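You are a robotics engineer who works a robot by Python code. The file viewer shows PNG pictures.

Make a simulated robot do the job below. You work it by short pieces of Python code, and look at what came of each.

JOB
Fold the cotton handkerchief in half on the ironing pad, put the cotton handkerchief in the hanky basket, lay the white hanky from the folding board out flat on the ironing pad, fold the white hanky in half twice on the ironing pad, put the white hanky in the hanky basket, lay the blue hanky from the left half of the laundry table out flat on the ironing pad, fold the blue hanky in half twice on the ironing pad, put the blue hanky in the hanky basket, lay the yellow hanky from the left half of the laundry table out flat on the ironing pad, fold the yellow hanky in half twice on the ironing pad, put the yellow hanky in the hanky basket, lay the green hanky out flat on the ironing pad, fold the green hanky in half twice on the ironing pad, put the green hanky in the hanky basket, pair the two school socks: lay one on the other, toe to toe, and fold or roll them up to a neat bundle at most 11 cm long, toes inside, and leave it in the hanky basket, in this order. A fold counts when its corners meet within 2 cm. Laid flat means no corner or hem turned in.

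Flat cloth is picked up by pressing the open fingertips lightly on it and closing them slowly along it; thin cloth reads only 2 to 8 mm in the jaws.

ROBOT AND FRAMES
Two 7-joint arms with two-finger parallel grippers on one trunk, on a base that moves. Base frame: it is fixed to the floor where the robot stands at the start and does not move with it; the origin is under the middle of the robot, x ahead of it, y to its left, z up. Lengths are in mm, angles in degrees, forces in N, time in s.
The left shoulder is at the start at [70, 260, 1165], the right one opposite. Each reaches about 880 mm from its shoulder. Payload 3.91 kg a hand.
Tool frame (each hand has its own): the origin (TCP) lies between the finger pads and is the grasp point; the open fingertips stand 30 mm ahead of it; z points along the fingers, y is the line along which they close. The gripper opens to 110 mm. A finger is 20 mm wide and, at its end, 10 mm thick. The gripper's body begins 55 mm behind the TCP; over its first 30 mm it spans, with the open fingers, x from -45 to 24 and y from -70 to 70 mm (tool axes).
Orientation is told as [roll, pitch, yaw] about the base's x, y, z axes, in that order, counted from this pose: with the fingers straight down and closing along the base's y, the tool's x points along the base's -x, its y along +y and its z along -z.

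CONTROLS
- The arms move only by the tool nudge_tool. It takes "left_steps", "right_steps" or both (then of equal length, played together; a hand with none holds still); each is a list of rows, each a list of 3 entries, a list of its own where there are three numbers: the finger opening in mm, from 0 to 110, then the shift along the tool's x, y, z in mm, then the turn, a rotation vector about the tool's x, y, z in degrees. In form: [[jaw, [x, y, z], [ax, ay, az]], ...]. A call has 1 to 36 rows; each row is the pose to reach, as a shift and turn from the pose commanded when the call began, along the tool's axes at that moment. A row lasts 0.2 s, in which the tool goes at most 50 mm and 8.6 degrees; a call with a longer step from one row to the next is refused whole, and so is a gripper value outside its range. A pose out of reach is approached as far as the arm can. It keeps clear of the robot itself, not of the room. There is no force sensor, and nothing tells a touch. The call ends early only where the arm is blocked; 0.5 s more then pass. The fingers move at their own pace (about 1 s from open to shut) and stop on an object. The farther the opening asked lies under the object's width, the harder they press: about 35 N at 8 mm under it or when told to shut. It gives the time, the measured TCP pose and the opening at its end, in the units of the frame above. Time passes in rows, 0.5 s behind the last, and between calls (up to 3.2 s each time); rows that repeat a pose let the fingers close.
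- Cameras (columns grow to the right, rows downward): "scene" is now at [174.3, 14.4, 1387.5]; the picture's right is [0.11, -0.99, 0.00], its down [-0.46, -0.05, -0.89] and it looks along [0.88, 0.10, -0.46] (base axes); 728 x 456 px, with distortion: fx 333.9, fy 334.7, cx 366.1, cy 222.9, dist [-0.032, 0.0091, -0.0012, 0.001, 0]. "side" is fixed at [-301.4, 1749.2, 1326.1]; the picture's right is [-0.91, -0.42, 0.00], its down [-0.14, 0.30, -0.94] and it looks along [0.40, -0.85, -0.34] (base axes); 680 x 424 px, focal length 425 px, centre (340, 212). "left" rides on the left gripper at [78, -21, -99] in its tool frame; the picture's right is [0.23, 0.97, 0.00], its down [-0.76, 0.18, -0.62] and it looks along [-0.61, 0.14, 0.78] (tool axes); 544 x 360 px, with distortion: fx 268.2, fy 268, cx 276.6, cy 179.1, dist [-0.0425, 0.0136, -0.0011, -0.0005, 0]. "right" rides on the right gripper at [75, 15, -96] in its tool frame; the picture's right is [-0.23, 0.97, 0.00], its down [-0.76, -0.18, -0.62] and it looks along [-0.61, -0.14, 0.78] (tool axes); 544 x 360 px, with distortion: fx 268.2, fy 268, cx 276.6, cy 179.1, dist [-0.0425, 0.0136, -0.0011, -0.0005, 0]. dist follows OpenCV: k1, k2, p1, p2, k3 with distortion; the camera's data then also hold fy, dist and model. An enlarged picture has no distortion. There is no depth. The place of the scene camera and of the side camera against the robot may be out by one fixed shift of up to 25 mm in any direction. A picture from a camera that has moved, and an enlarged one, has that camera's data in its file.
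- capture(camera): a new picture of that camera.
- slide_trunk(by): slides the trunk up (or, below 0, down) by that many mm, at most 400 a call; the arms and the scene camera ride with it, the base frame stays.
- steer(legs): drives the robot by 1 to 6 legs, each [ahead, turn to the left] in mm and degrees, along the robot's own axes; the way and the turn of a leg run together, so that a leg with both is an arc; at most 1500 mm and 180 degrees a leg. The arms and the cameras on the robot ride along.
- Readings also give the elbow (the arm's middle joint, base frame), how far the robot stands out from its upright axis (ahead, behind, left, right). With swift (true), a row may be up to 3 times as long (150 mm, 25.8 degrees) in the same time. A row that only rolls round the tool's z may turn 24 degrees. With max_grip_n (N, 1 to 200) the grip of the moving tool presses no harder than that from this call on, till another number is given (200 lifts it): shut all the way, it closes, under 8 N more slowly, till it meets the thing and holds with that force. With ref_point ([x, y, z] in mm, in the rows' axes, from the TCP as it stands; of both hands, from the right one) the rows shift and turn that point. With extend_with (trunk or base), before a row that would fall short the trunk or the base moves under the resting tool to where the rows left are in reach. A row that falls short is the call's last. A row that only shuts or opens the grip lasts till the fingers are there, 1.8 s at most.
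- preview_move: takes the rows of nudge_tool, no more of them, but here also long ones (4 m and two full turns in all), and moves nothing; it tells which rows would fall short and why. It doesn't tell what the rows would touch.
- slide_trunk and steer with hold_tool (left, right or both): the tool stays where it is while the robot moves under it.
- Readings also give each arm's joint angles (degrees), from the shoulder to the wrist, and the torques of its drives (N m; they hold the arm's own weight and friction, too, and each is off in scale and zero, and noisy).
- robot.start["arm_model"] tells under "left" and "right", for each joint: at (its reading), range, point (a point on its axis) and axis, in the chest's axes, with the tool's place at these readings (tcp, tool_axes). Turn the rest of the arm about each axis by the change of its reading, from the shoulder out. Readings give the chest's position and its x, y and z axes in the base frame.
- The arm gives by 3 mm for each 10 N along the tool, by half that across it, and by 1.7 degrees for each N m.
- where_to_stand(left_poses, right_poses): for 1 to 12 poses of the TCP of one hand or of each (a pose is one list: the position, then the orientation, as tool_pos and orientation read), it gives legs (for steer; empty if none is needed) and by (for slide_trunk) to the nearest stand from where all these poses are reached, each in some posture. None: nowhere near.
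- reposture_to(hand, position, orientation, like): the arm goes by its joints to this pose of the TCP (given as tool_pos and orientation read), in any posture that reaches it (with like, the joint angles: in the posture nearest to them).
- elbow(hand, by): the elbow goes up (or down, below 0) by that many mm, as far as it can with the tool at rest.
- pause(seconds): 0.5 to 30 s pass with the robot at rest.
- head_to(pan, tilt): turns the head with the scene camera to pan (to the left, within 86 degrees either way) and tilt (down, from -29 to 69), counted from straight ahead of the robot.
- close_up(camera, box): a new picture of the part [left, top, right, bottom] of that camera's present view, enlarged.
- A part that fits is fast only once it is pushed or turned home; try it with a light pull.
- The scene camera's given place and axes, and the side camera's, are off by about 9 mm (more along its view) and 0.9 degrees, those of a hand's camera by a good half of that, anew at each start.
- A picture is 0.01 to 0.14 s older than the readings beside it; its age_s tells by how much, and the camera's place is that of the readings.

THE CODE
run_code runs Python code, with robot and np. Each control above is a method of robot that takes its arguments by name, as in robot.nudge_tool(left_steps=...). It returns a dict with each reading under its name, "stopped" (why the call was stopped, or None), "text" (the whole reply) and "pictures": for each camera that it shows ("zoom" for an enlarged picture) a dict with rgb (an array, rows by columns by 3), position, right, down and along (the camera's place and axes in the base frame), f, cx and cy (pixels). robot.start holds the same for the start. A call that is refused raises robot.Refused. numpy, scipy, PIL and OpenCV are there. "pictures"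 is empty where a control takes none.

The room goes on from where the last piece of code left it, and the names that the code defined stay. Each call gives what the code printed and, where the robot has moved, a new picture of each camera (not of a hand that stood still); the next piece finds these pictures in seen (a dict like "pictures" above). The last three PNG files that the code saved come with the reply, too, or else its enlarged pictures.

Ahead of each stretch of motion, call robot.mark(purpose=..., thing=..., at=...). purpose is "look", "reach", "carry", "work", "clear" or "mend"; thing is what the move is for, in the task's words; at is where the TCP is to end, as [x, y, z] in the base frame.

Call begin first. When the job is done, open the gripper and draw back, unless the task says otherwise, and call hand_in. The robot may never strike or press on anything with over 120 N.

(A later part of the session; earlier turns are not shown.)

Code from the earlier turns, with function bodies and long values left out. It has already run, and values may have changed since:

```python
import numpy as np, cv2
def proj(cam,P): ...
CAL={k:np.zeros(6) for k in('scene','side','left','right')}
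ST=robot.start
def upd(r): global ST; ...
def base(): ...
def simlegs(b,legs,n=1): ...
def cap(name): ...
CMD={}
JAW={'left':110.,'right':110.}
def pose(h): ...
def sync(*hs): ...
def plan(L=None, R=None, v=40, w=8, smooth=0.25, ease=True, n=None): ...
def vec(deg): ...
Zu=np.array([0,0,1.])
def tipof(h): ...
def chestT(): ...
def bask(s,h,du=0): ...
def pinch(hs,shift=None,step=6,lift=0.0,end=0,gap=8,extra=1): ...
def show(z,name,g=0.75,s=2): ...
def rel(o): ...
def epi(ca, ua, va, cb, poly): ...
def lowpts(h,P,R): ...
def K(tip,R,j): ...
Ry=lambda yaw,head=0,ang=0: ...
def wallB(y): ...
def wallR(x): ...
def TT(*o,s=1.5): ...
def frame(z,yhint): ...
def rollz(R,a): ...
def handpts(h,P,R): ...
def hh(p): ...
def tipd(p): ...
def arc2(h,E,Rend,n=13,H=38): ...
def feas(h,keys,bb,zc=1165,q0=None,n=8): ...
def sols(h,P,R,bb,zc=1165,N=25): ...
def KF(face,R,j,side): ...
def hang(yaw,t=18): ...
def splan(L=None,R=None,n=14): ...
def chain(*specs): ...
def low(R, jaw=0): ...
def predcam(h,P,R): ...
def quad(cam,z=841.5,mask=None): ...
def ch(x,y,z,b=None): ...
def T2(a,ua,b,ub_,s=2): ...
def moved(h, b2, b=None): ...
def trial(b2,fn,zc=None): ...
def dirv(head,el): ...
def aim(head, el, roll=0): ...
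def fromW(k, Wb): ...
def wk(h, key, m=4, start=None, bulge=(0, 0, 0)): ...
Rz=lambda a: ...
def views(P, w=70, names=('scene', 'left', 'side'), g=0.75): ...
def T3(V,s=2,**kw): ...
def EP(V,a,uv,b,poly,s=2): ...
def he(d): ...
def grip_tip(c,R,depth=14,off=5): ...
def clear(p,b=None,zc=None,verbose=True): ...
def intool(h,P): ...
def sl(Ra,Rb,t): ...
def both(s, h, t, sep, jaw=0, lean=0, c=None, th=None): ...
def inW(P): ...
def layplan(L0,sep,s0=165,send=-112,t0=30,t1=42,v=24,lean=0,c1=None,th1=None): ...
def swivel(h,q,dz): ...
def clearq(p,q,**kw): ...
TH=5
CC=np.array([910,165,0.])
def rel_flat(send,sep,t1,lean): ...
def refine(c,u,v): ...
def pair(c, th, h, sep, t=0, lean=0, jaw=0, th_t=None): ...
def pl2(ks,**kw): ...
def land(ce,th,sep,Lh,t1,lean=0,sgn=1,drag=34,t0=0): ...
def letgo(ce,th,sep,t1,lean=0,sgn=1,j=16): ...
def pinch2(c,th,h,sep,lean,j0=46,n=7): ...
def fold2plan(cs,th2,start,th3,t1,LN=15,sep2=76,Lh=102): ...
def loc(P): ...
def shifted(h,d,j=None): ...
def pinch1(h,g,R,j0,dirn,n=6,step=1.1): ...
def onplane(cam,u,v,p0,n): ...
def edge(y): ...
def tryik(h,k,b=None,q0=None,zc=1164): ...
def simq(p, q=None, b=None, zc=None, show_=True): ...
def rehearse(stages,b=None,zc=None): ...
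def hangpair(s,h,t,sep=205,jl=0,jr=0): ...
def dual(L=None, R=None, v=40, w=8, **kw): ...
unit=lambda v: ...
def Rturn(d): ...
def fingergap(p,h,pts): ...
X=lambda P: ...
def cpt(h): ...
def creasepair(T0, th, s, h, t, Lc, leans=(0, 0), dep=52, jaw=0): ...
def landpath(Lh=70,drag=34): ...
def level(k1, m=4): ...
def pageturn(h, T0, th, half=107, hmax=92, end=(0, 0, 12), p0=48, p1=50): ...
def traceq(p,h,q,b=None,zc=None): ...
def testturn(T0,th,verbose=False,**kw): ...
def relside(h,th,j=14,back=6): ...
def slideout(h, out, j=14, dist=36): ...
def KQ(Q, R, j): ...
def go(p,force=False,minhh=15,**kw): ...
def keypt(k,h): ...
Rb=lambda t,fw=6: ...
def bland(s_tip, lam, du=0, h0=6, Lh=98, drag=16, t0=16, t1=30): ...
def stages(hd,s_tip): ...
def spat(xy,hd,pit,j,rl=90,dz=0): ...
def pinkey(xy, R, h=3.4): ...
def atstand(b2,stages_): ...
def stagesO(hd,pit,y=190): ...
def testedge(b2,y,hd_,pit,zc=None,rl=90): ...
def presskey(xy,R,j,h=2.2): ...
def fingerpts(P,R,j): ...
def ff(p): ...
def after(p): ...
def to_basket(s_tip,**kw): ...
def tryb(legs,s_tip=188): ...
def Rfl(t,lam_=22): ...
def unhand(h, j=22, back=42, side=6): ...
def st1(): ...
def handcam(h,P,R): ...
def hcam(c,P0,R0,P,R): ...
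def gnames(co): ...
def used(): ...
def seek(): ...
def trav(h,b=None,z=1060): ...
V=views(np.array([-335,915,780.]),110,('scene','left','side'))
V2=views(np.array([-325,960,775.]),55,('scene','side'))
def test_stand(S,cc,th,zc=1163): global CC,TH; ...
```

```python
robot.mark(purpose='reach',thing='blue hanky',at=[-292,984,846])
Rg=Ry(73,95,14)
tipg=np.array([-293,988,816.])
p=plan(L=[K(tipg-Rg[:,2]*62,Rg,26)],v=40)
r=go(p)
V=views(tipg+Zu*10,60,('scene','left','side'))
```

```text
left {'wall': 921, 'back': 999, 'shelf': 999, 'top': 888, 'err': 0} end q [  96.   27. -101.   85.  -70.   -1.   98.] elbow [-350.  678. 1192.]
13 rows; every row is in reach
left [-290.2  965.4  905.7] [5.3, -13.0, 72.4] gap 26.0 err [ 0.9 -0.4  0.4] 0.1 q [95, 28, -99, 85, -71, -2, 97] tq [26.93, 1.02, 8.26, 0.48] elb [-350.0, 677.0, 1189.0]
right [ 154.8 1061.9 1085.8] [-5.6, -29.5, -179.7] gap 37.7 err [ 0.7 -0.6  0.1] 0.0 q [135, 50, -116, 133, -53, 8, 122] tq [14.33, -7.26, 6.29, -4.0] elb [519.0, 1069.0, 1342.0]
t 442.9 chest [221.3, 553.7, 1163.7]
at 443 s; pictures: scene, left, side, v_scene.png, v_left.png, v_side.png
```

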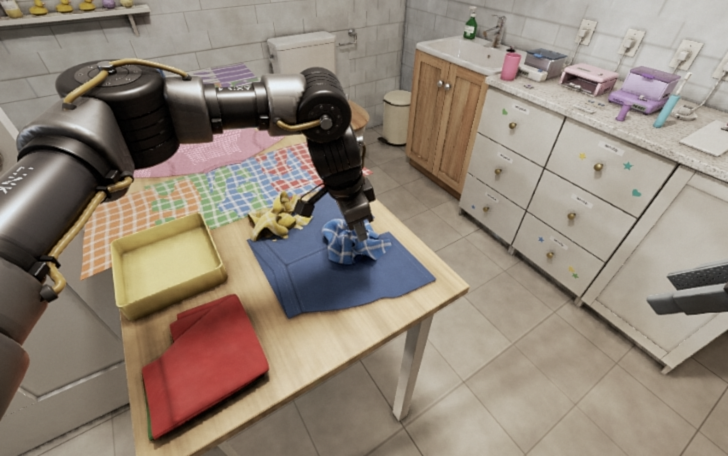

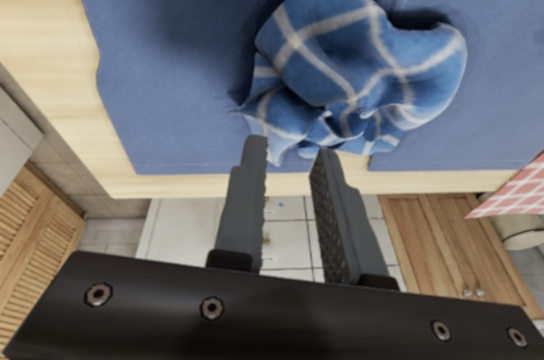

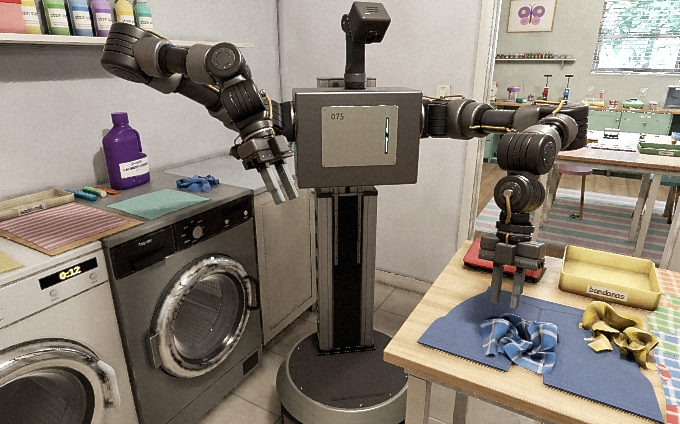

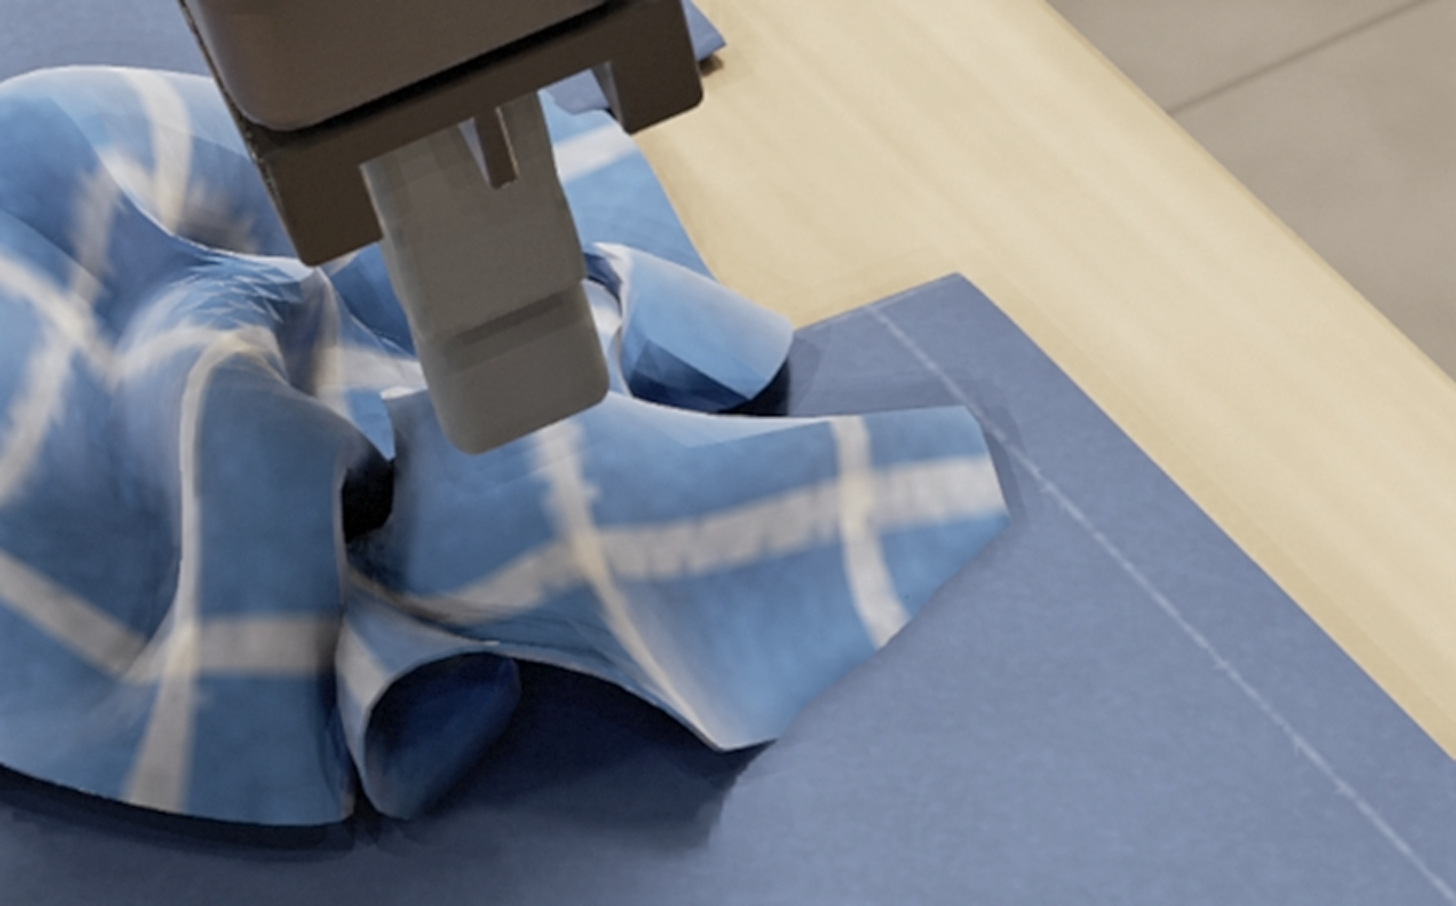

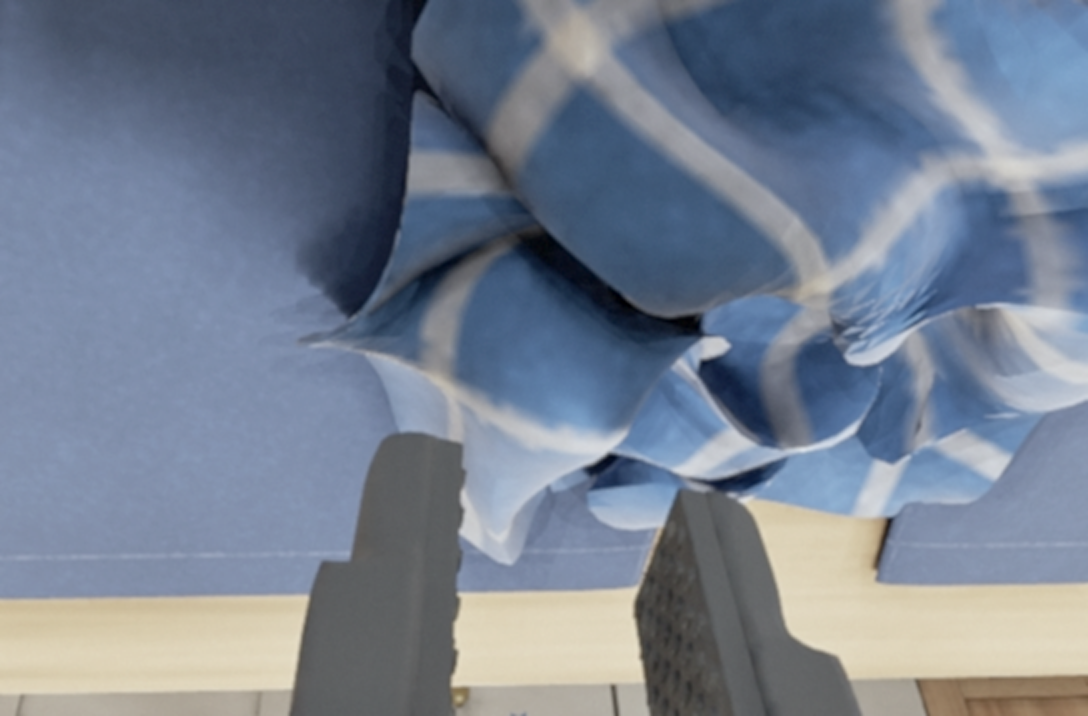

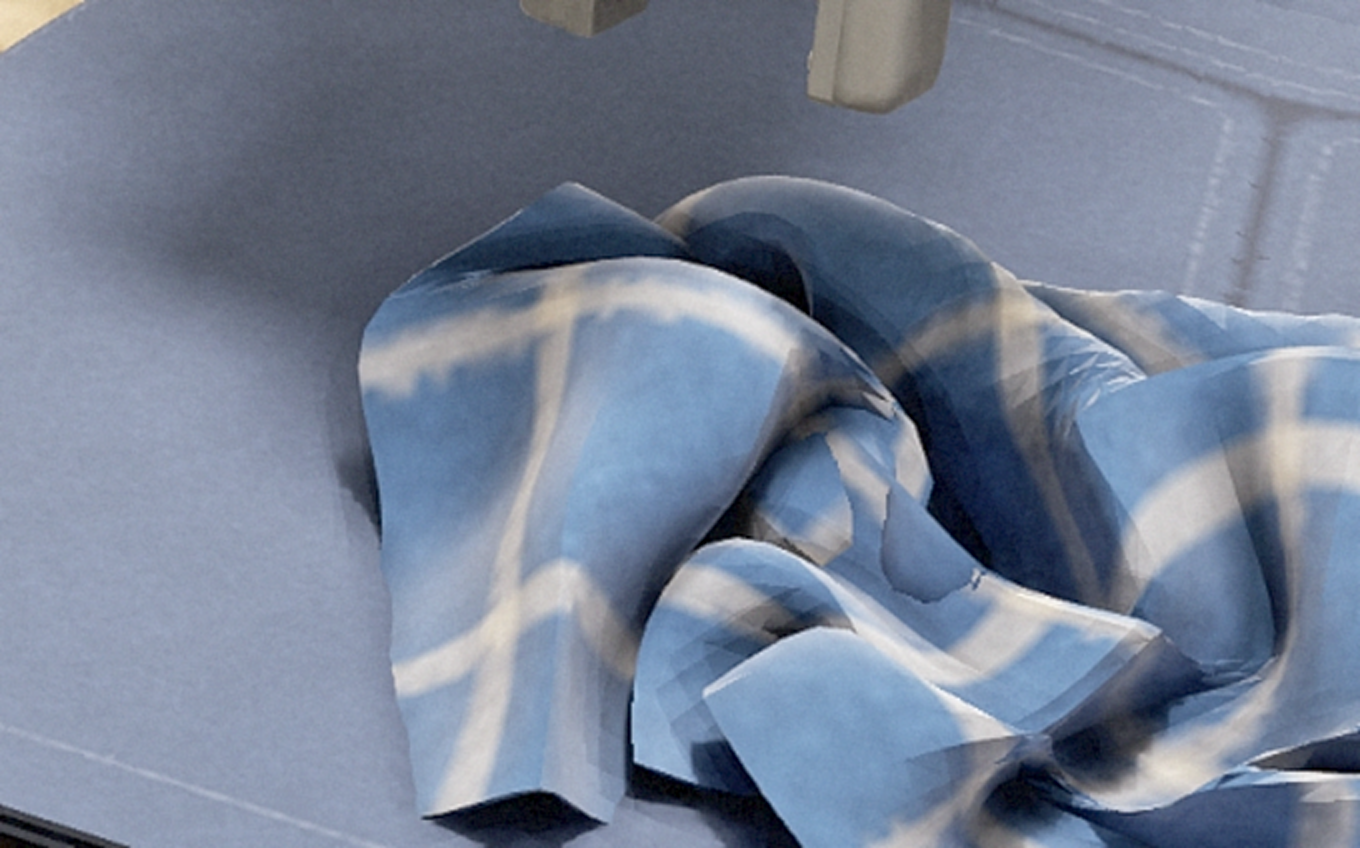

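```python
print('end',T3(V,left=(508,560),scene=(968,406)),T3(V,left=(508,560),side=(540,793)))
print('cross2',T3(V,left=(440,378),scene=(590,555)),T3(V,left=(440,378),side=(560,312)))
print('hem',T3(V,left=(308,343),scene=(722,750)))
Pn,Rn=pose('left')
for sy in(-1,1):
    q_=Pn+Rn@np.array([0,sy*18,30.]);print(q_.round(1),{k_:(proj(V[k_],np.array([q_]))[0]*2).round(0).tolist() for k_ in V})
for sy in(-1,0,1):
    q_=tipg+Rg@np.array([0,sy*13,0.]);print('goal',q_.round(1),{k_:(proj(V[k_],np.array([q_]))[0]*2).round(0).tolist() for k_ in V})
```

```text
end (array([-282.1, 1020. ,  833. ]), [6.2, 6.2]) (array([-283.8, 1052.4,  813. ]), [0.2, 0.2])
cross2 (array([-276.4,  955.2,  852.6]), [8.9, 8.9]) (array([-276.1,  981.2,  835.2]), [0.2, 0.2])
hem (array([-256. ,  962.4,  831.5]), [10.5, 10.5])
[-273.6  967.6  875. ] {'scene': [720.0, 332.0], 'left': [407.0, 506.0], 'side': [590.0, -8.0]}
[-308.   977.7  878.2] {'scene': [613.0, 129.0], 'left': [681.0, 559.0], 'side': [870.0, 70.0]}
goal [-280.6  984.3  814.8] {'scene': [774.0, 580.0], 'left': [467.0, 311.0], 'side': [576.0, 467.0]}
goal [-293.  988.  816.] {'scene': [736.0, 508.0], 'left': [541.0, 327.0], 'side': [675.0, 499.0]}
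goal [-305.4  991.7  817.2] {'scene': [700.0, 437.0], 'left': [614.0, 344.0], 'side': [775.0, 532.0]}
at 443 s; pictures: none, as the robot has not moved
```

```python
print(CAL)
tipg=np.array([-288,1006,822.])
print({k_:(proj(V[k_],np.array([tipg,tipg+Zu*15]))*2).round(0).tolist() for k_ in('left','side')})
p=chain(lambda:plan(L=[K(tipg-Rg[:,2]*28,Rg,26),K(tipg,Rg,26)],v=24),lambda:{'left':[K(tipg,Rg,0)]})
r=go(p)
V=views(tipg+Zu*10,60,('left','side'))
```

```text
{'scene': array([  0.15793305,  -0.15973063,  -0.98271703, -15.0871367 ,
        11.37541247,  -3.15000625]), 'side': array([ -0.09165037,  -0.10807678,   0.02035077,  -3.82927295,
         3.68453051, -16.23958241]), 'left': array([-0.25399869,  0.01207859, -0.08038412,  0.53853557, -5.94292646,
        3.94843935]), 'right': array([-0.08139623,  0.50957835, -0.05164904, -3.77283143,  3.19444821,
        6.0970383 ])}
{'left': [[519.0, 431.0], [523.0, 491.0]], 'side': [[625.0, 527.0], [640.0, 427.0]]}
left {'wall': 972, 'back': 999, 'shelf': 999, 'top': 872, 'err': 0} end q [  90.   22. -102.   74.  -66.   -3.   92.] elbow [-327.  709. 1155.]
5 rows; every row is in reach
left [-286.6  998.1  852. ] [5.2, -12.9, 72.4] gap 0.0 err [ 0.8 -0.7  0.9] 0.1 q [90, 22, -102, 74, -65, -2, 92] tq [27.66, -0.17, 8.43, -0.5] elb [-327.0, 709.0, 1158.0]
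right [ 154.7 1061.7 1085.8] [-5.6, -29.5, -179.7] gap 37.7 err [ 0.6 -0.8  0.1] 0.0 q [135, 50, -116, 133, -53, 8, 122] tq [14.54, -7.39, 6.13, -4.16] elb [519.0, 1069.0, 1342.0]
t 449.2 chest [221.4, 553.4, 1164.6]
at 449 s; pictures: scene, left, side, v_left.png, v_side.png
```

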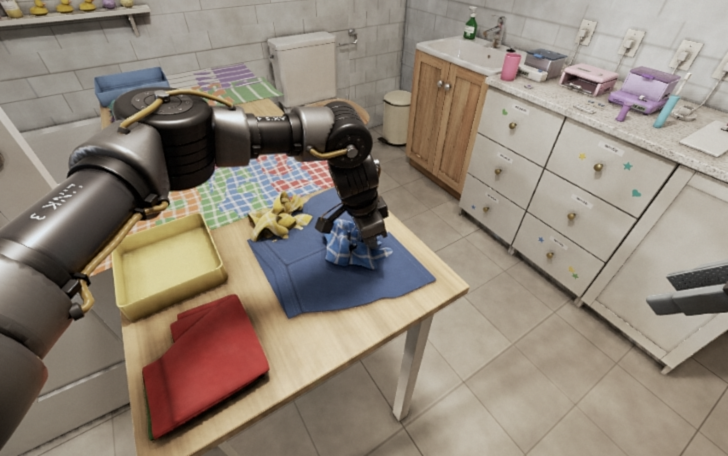

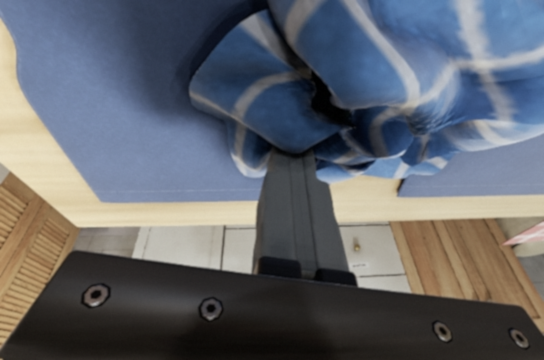

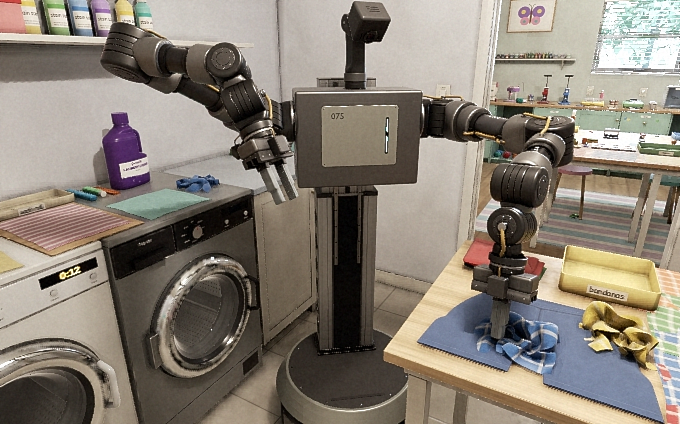

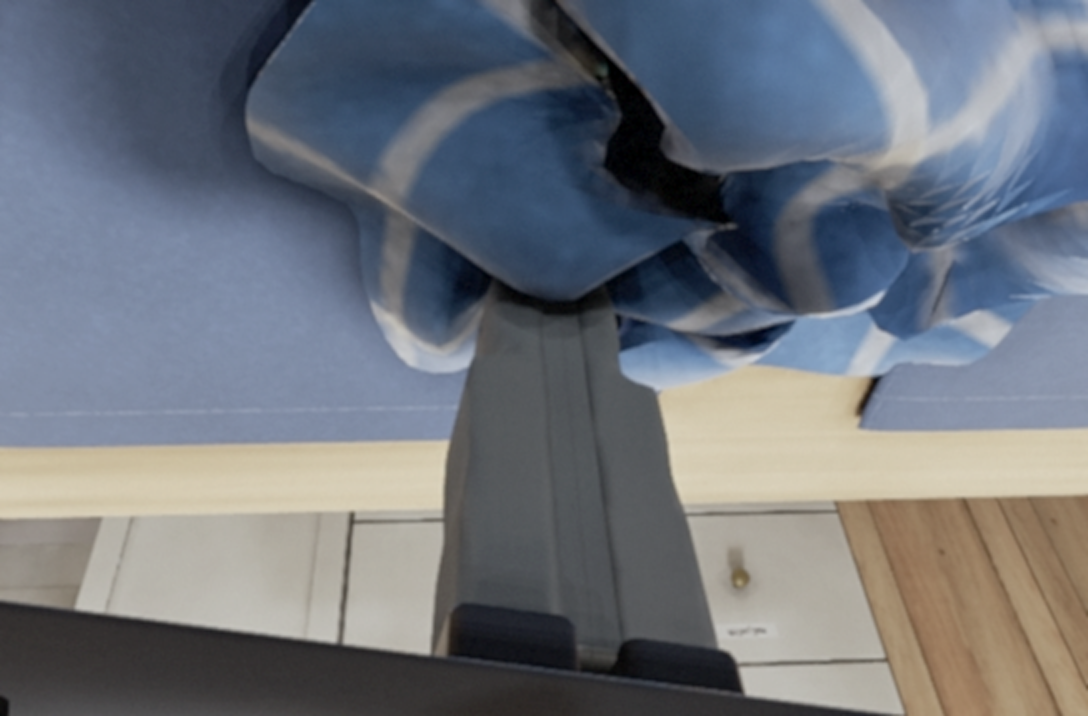

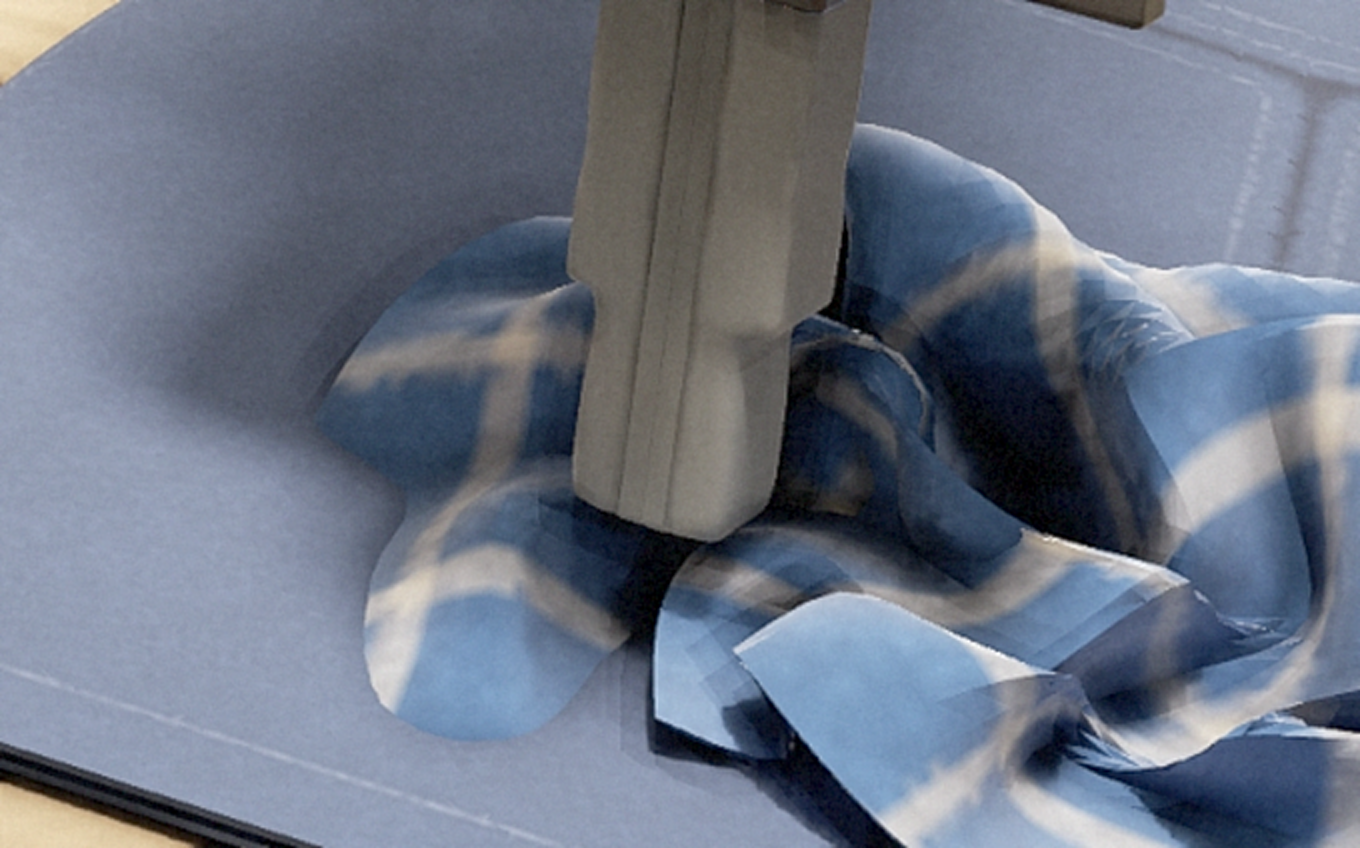

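```python
VA=views(np.array([-300,1060,795.]),150,('left','side'))
```

```text
at 449 s; pictures: v_left.png, v_side.png
```

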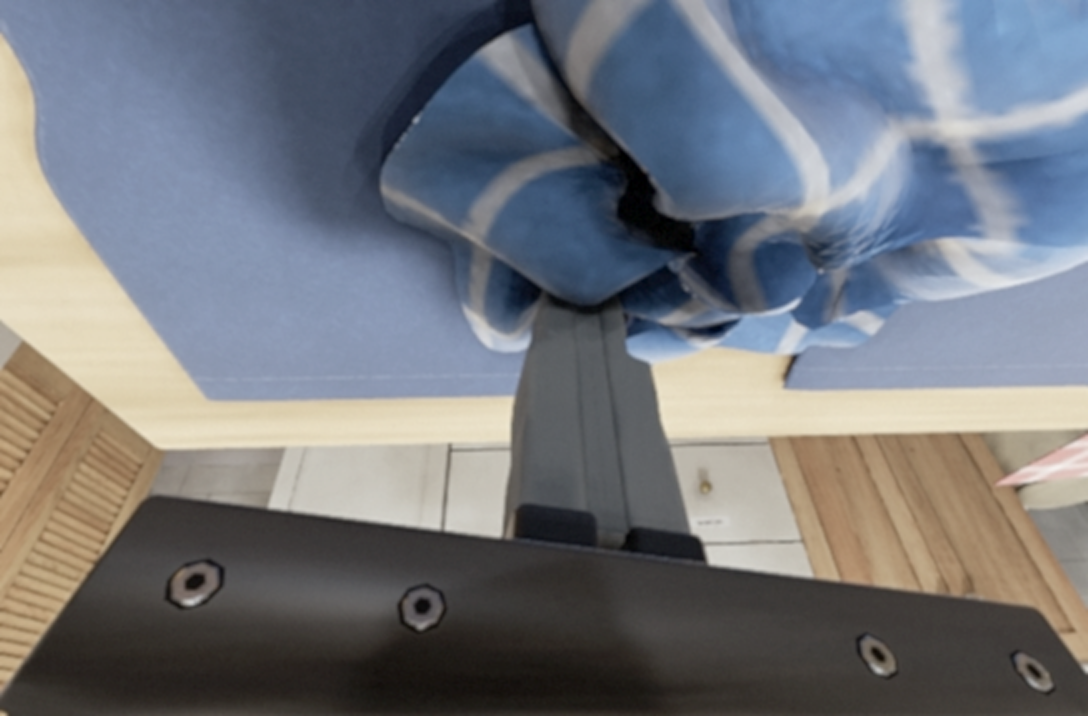

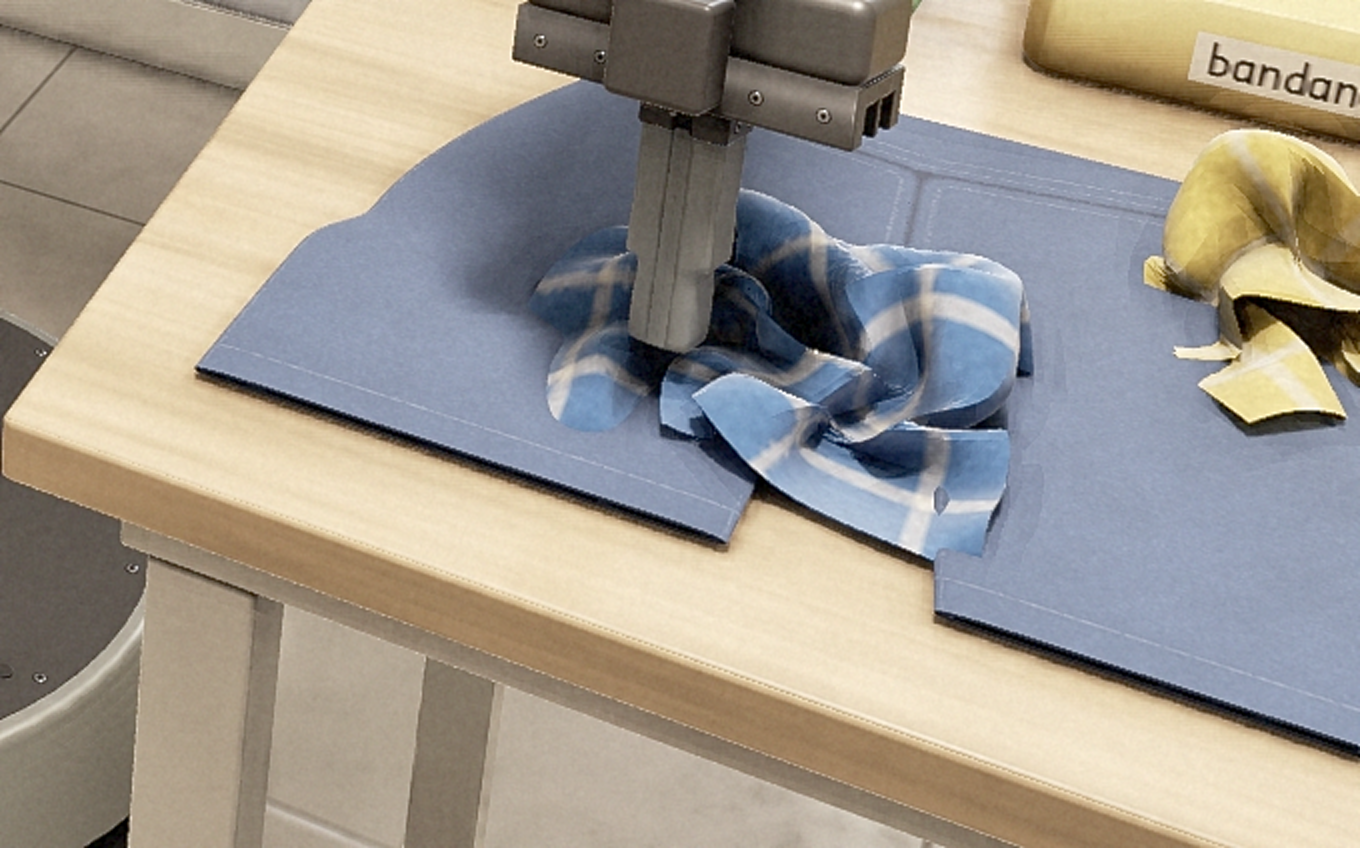

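```python
print('table',T3(VA,left=(162,449),side=(4,422)))
print('shorts',T3(VA,left=(206,399),side=(196,367)),T3(VA,left=(785,387),side=(936,610)))
print('cross2',T3(V,left=(378,192),side=(520,352)),'cross1',T3(V,left=(395,330),side=(425,582)))
Pn,Rn=pose('left');print((Pn+30*Rn[:,2]).round(1),(proj(V['side'],np.array([Pn+Rn@np.array([-10,0,30.])]))*2).round(0))
# fit the head camera's shift: a part fixed in the room and a part fixed in the camera
print(cap('scene')['position'])
```

```text
table (array([ -91.7, 1109.8,  796.5]), [0.5, 0.5])
shorts (array([-143.6, 1062.7,  802.4]), [0.2, 0.2]) (array([-373.1, 1081.6,  801.7]), [0.7, 0.7])
cross2 (array([-264.6,  977.8,  819.5]), [0.5, 0.5]) cross1 (array([-259.1, 1021.1,  809.8]), [0.5, 0.5])
[-287.2 1005.3  822.9] [[644. 504.]]
[ 104.60549175  646.69949803 1350.94518178]
at 449 s; pictures: none, as the robot has not moved
```

```python
robot.mark(purpose='mend',thing='blue hanky',at=[-280,996,832])
Rg2=Ry(73,73,13)
tipg=np.array([-280,1001,796.5+2.5+low(Rg2,36)]);print(tipg)
p=chain(lambda:{'left':[shifted('left',(0,0,0),38)]},lambda:plan(L=[K(tipg+Zu*12,Rg2,38),K(tipg,Rg2,38)],v=12),lambda:pinch(['left'],step=8))
r=go(p)
V=views(tipg+Zu*10,60,('left','side'))
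```

```text
[-280.         1001.          801.24951054]
left {'wall': 984, 'back': 999, 'shelf': 999, 'top': 869, 'err': 0} end q [  88.   21. -102.   70.  -64.    3.   89.] elbow [-326.  710. 1143.]
11 rows; every row is in reach
left [-281.   993.7  832.6] [0.0, -13.1, 72.9] gap 2.0 err [ 1.  -0.8  2.1] 0.1 q [88, 22, -102, 71, -64, 2, 89] tq [25.83, 0.36, 7.07, 0.35] elb [-327.0, 708.0, 1143.0]
right [ 155.  1061.4 1086. ] [-5.6, -29.5, -179.7] gap 37.7 err [ 0.9 -1.1  0.3] 0.0 q [135, 50, -116, 133, -53, 8, 122] tq [14.34, -7.22, 6.05, -4.1] elb [519.0, 1069.0, 1342.0]
t 454.4 chest [221.6, 553.1, 1164.6]
at 454 s; pictures: scene, left, side, v_left.png, v_side.png
```

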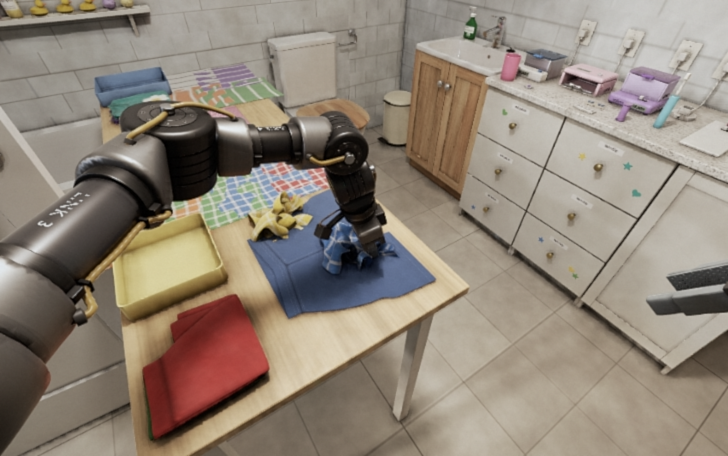

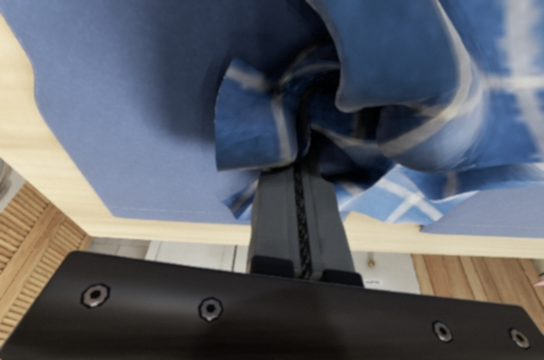

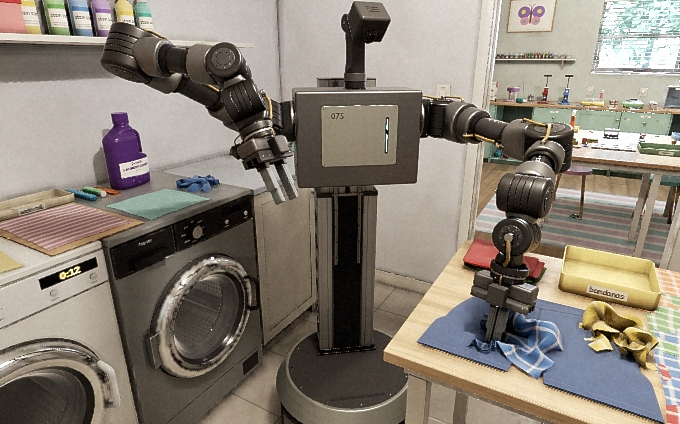

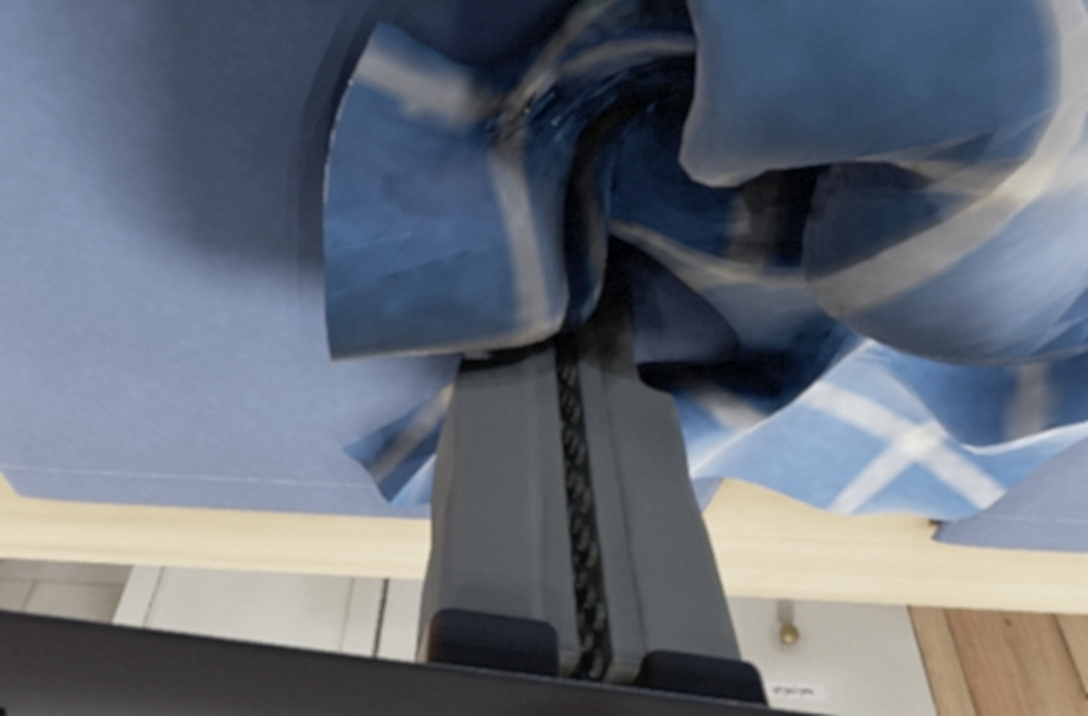

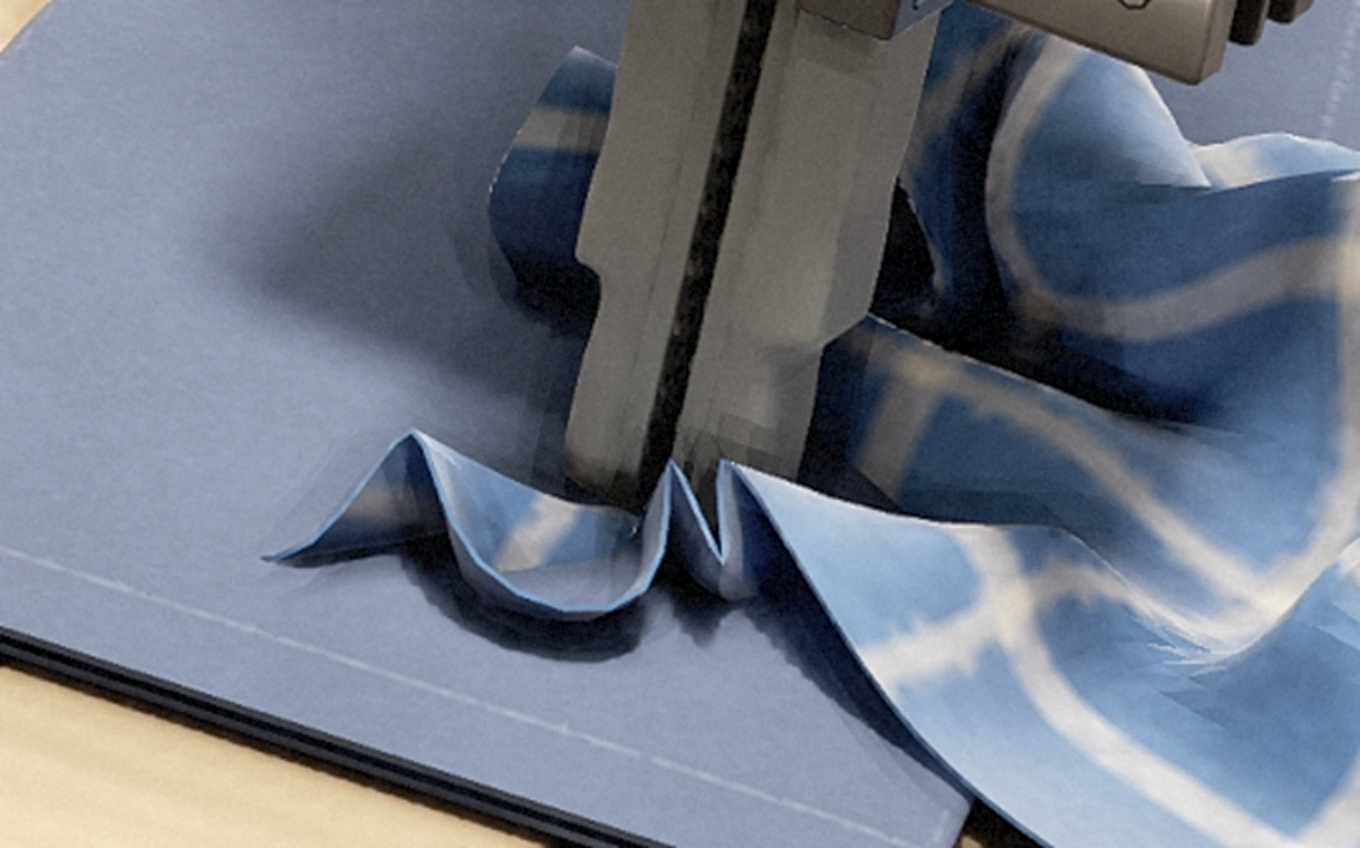

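```python
b_=base()
kh=K(ch(585,95,1275),Ry(b_[2]-48,b_[2]-22,44),0)
robot.mark(purpose='carry',thing='blue hanky',at=[float(x) for x in kh[0]])
p=plan(L=[K((-290,995,900),Rg2,0),K((-280,985,1080),sl(Rg2,kh[1],0.45),0),kh],v=42)
r=go(p)
V=views(tipof('left')-Zu*140,190,('scene','side'))
```

```text
left {'wall': 944, 'back': 999, 'shelf': 999, 'top': 872, 'err': 0} end q [130.  24. -81.  98. -84.   4. 122.] elbow [-287.  626. 1399.]
13 rows; every row is in reach
left [-175.8  966.7 1297.5] [22.8, -38.6, 67.3] gap 2.0 err [ 0.8 -1.1  0.9] 0.2 q [139, 24, -96, 100, -71, 10, 125] tq [18.02, -0.51, 7.27, -3.81] elb [-270.0, 597.0, 1432.0]
right [ 154.5 1061.5 1085.9] [-5.6, -29.5, -179.7] gap 37.7 err [ 0.4 -1.   0.2] 0.0 q [135, 50, -116, 133, -53, 8, 122] tq [14.5, -6.7, 6.04, -3.95] elb [519.0, 1068.0, 1342.0]
t 457.5 chest [221.2, 553.3, 1163.3]
at 459 s; pictures: scene, left, side, v_scene.png, v_side.png
```

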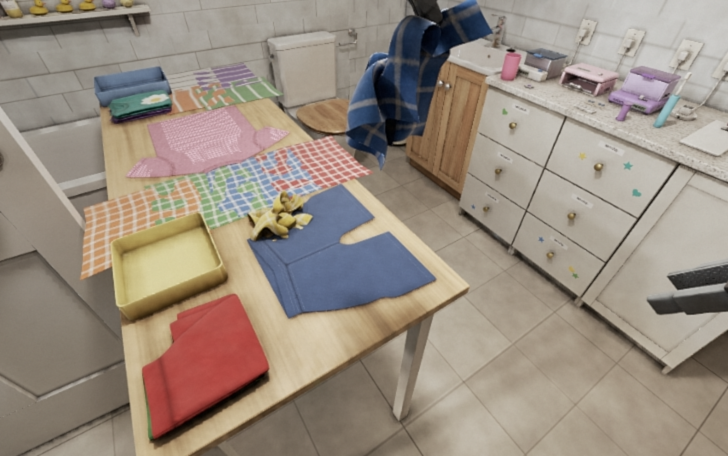

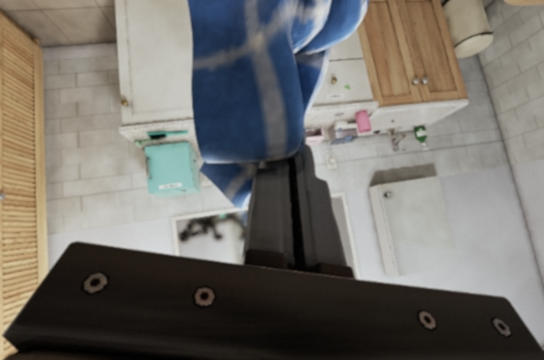

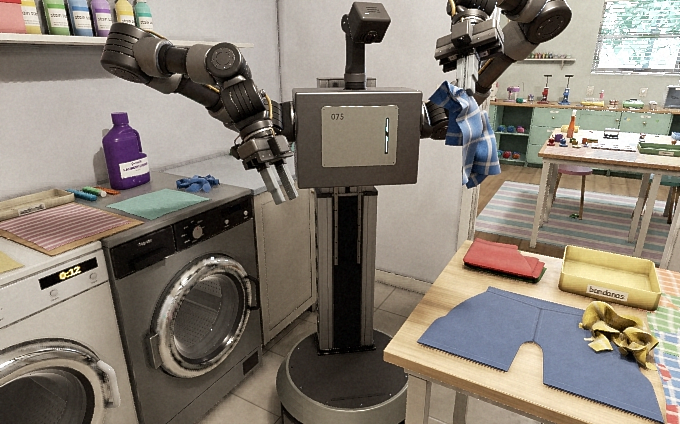

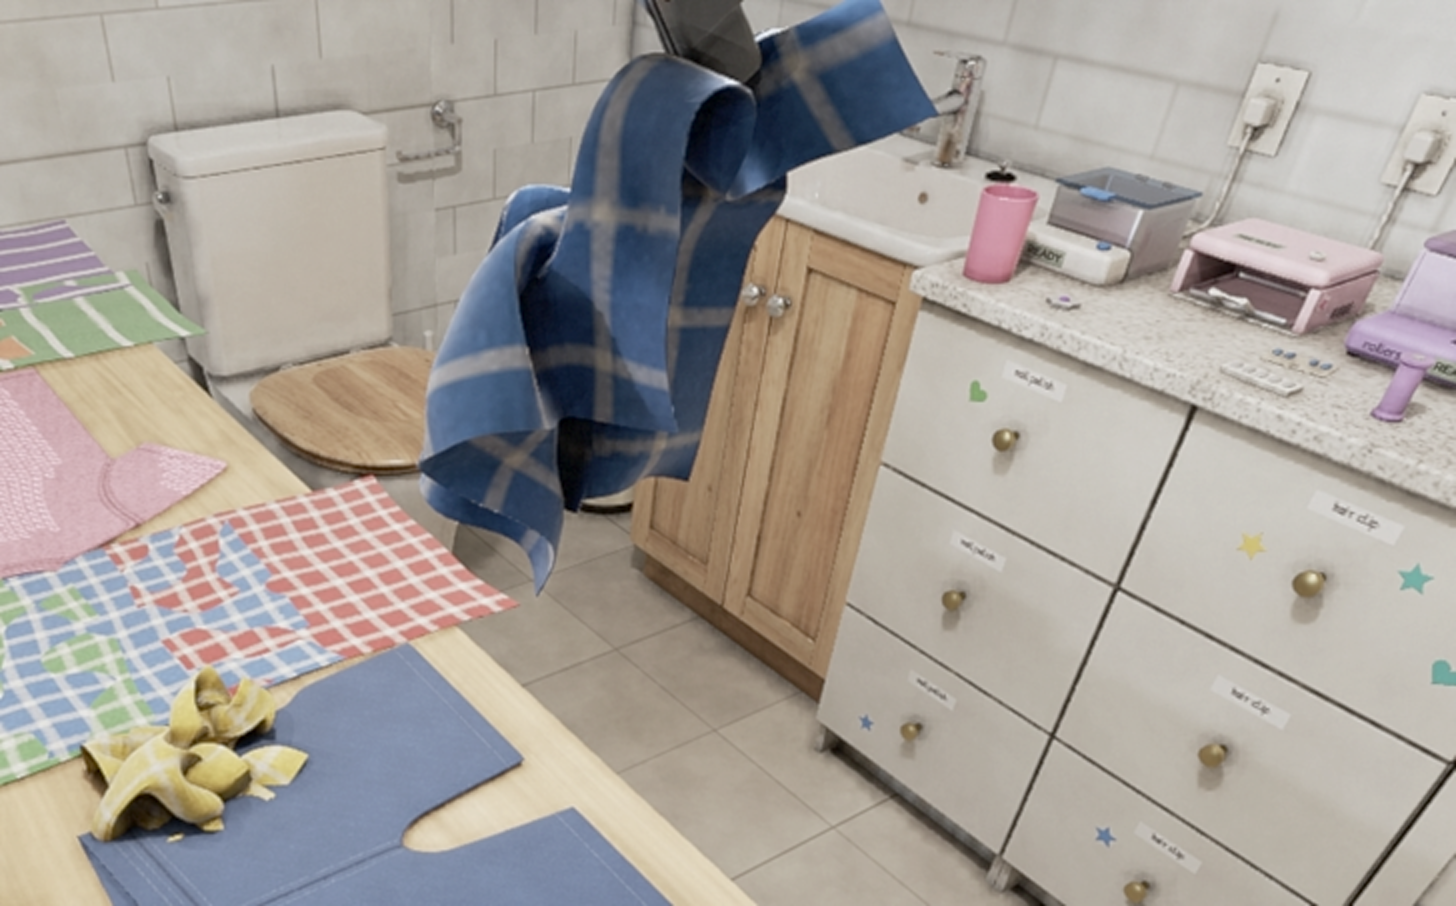

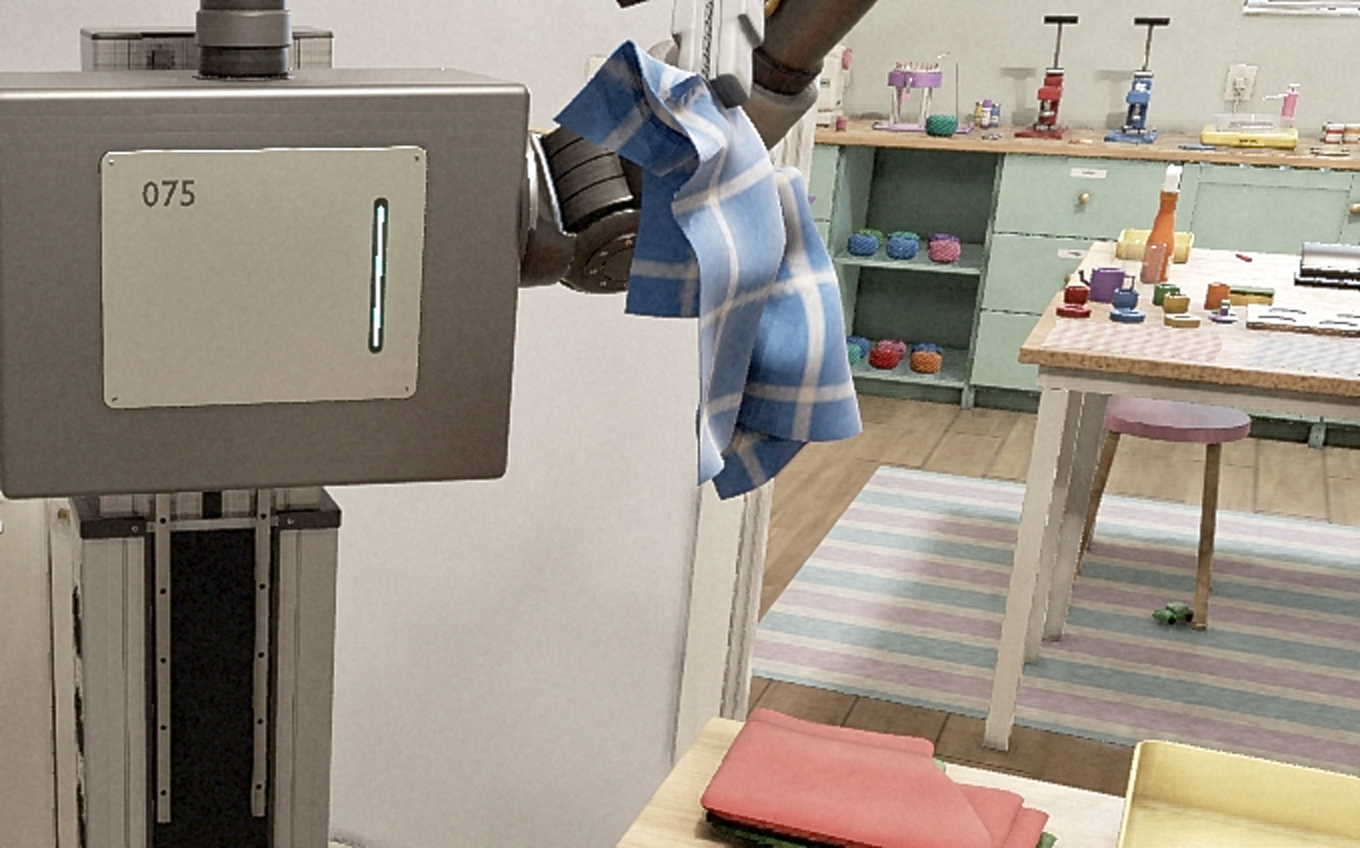

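```python
def backto(S,b=None):
    b=base() if b is None else b;d=np.array(b[:2])-S[:2];ph=np.degrees(np.arctan2(d[1],d[0]));t1=2*(b[2]-ph);L=np.linalg.norm(d)*np.radians(t1/2)/np.sin(np.radians(t1/2))
    return [[-float(L),-float(t1)],[0,float(S[2]-(b[2]-t1))]]
S_=np.array([205,85,7.]);legs=backto(S_);print(legs,simlegs(base(),legs,4).round(0).tolist())
robot.mark(purpose='carry',thing='blue hanky',at=[770,250,1297])
r=upd(robot.steer(legs=legs));sync();print(r['stopped'],base())
upd(robot.head_to(pan=0,tilt=32))
V=views(tipof('left')-Zu*120,160,('scene','side'))
```

```text
[[-499.99800098457797, -71.0407123236539], [0, -45.49838899909339]] [[273.0, 440.0, 106.0], [288.0, 317.0, 88.0], [265.0, 194.0, 70.0], [205.0, 85.0, 52.0], [205.0, 85.0, 41.0], [205.0, 85.0, 30.0], [205.0, 85.0, 18.0], [205.0, 85.0, 7.0]]
None [214.7         77.4          8.92258508]
at 467 s; pictures: scene, right, left, side, v_scene.png, v_side.png
```

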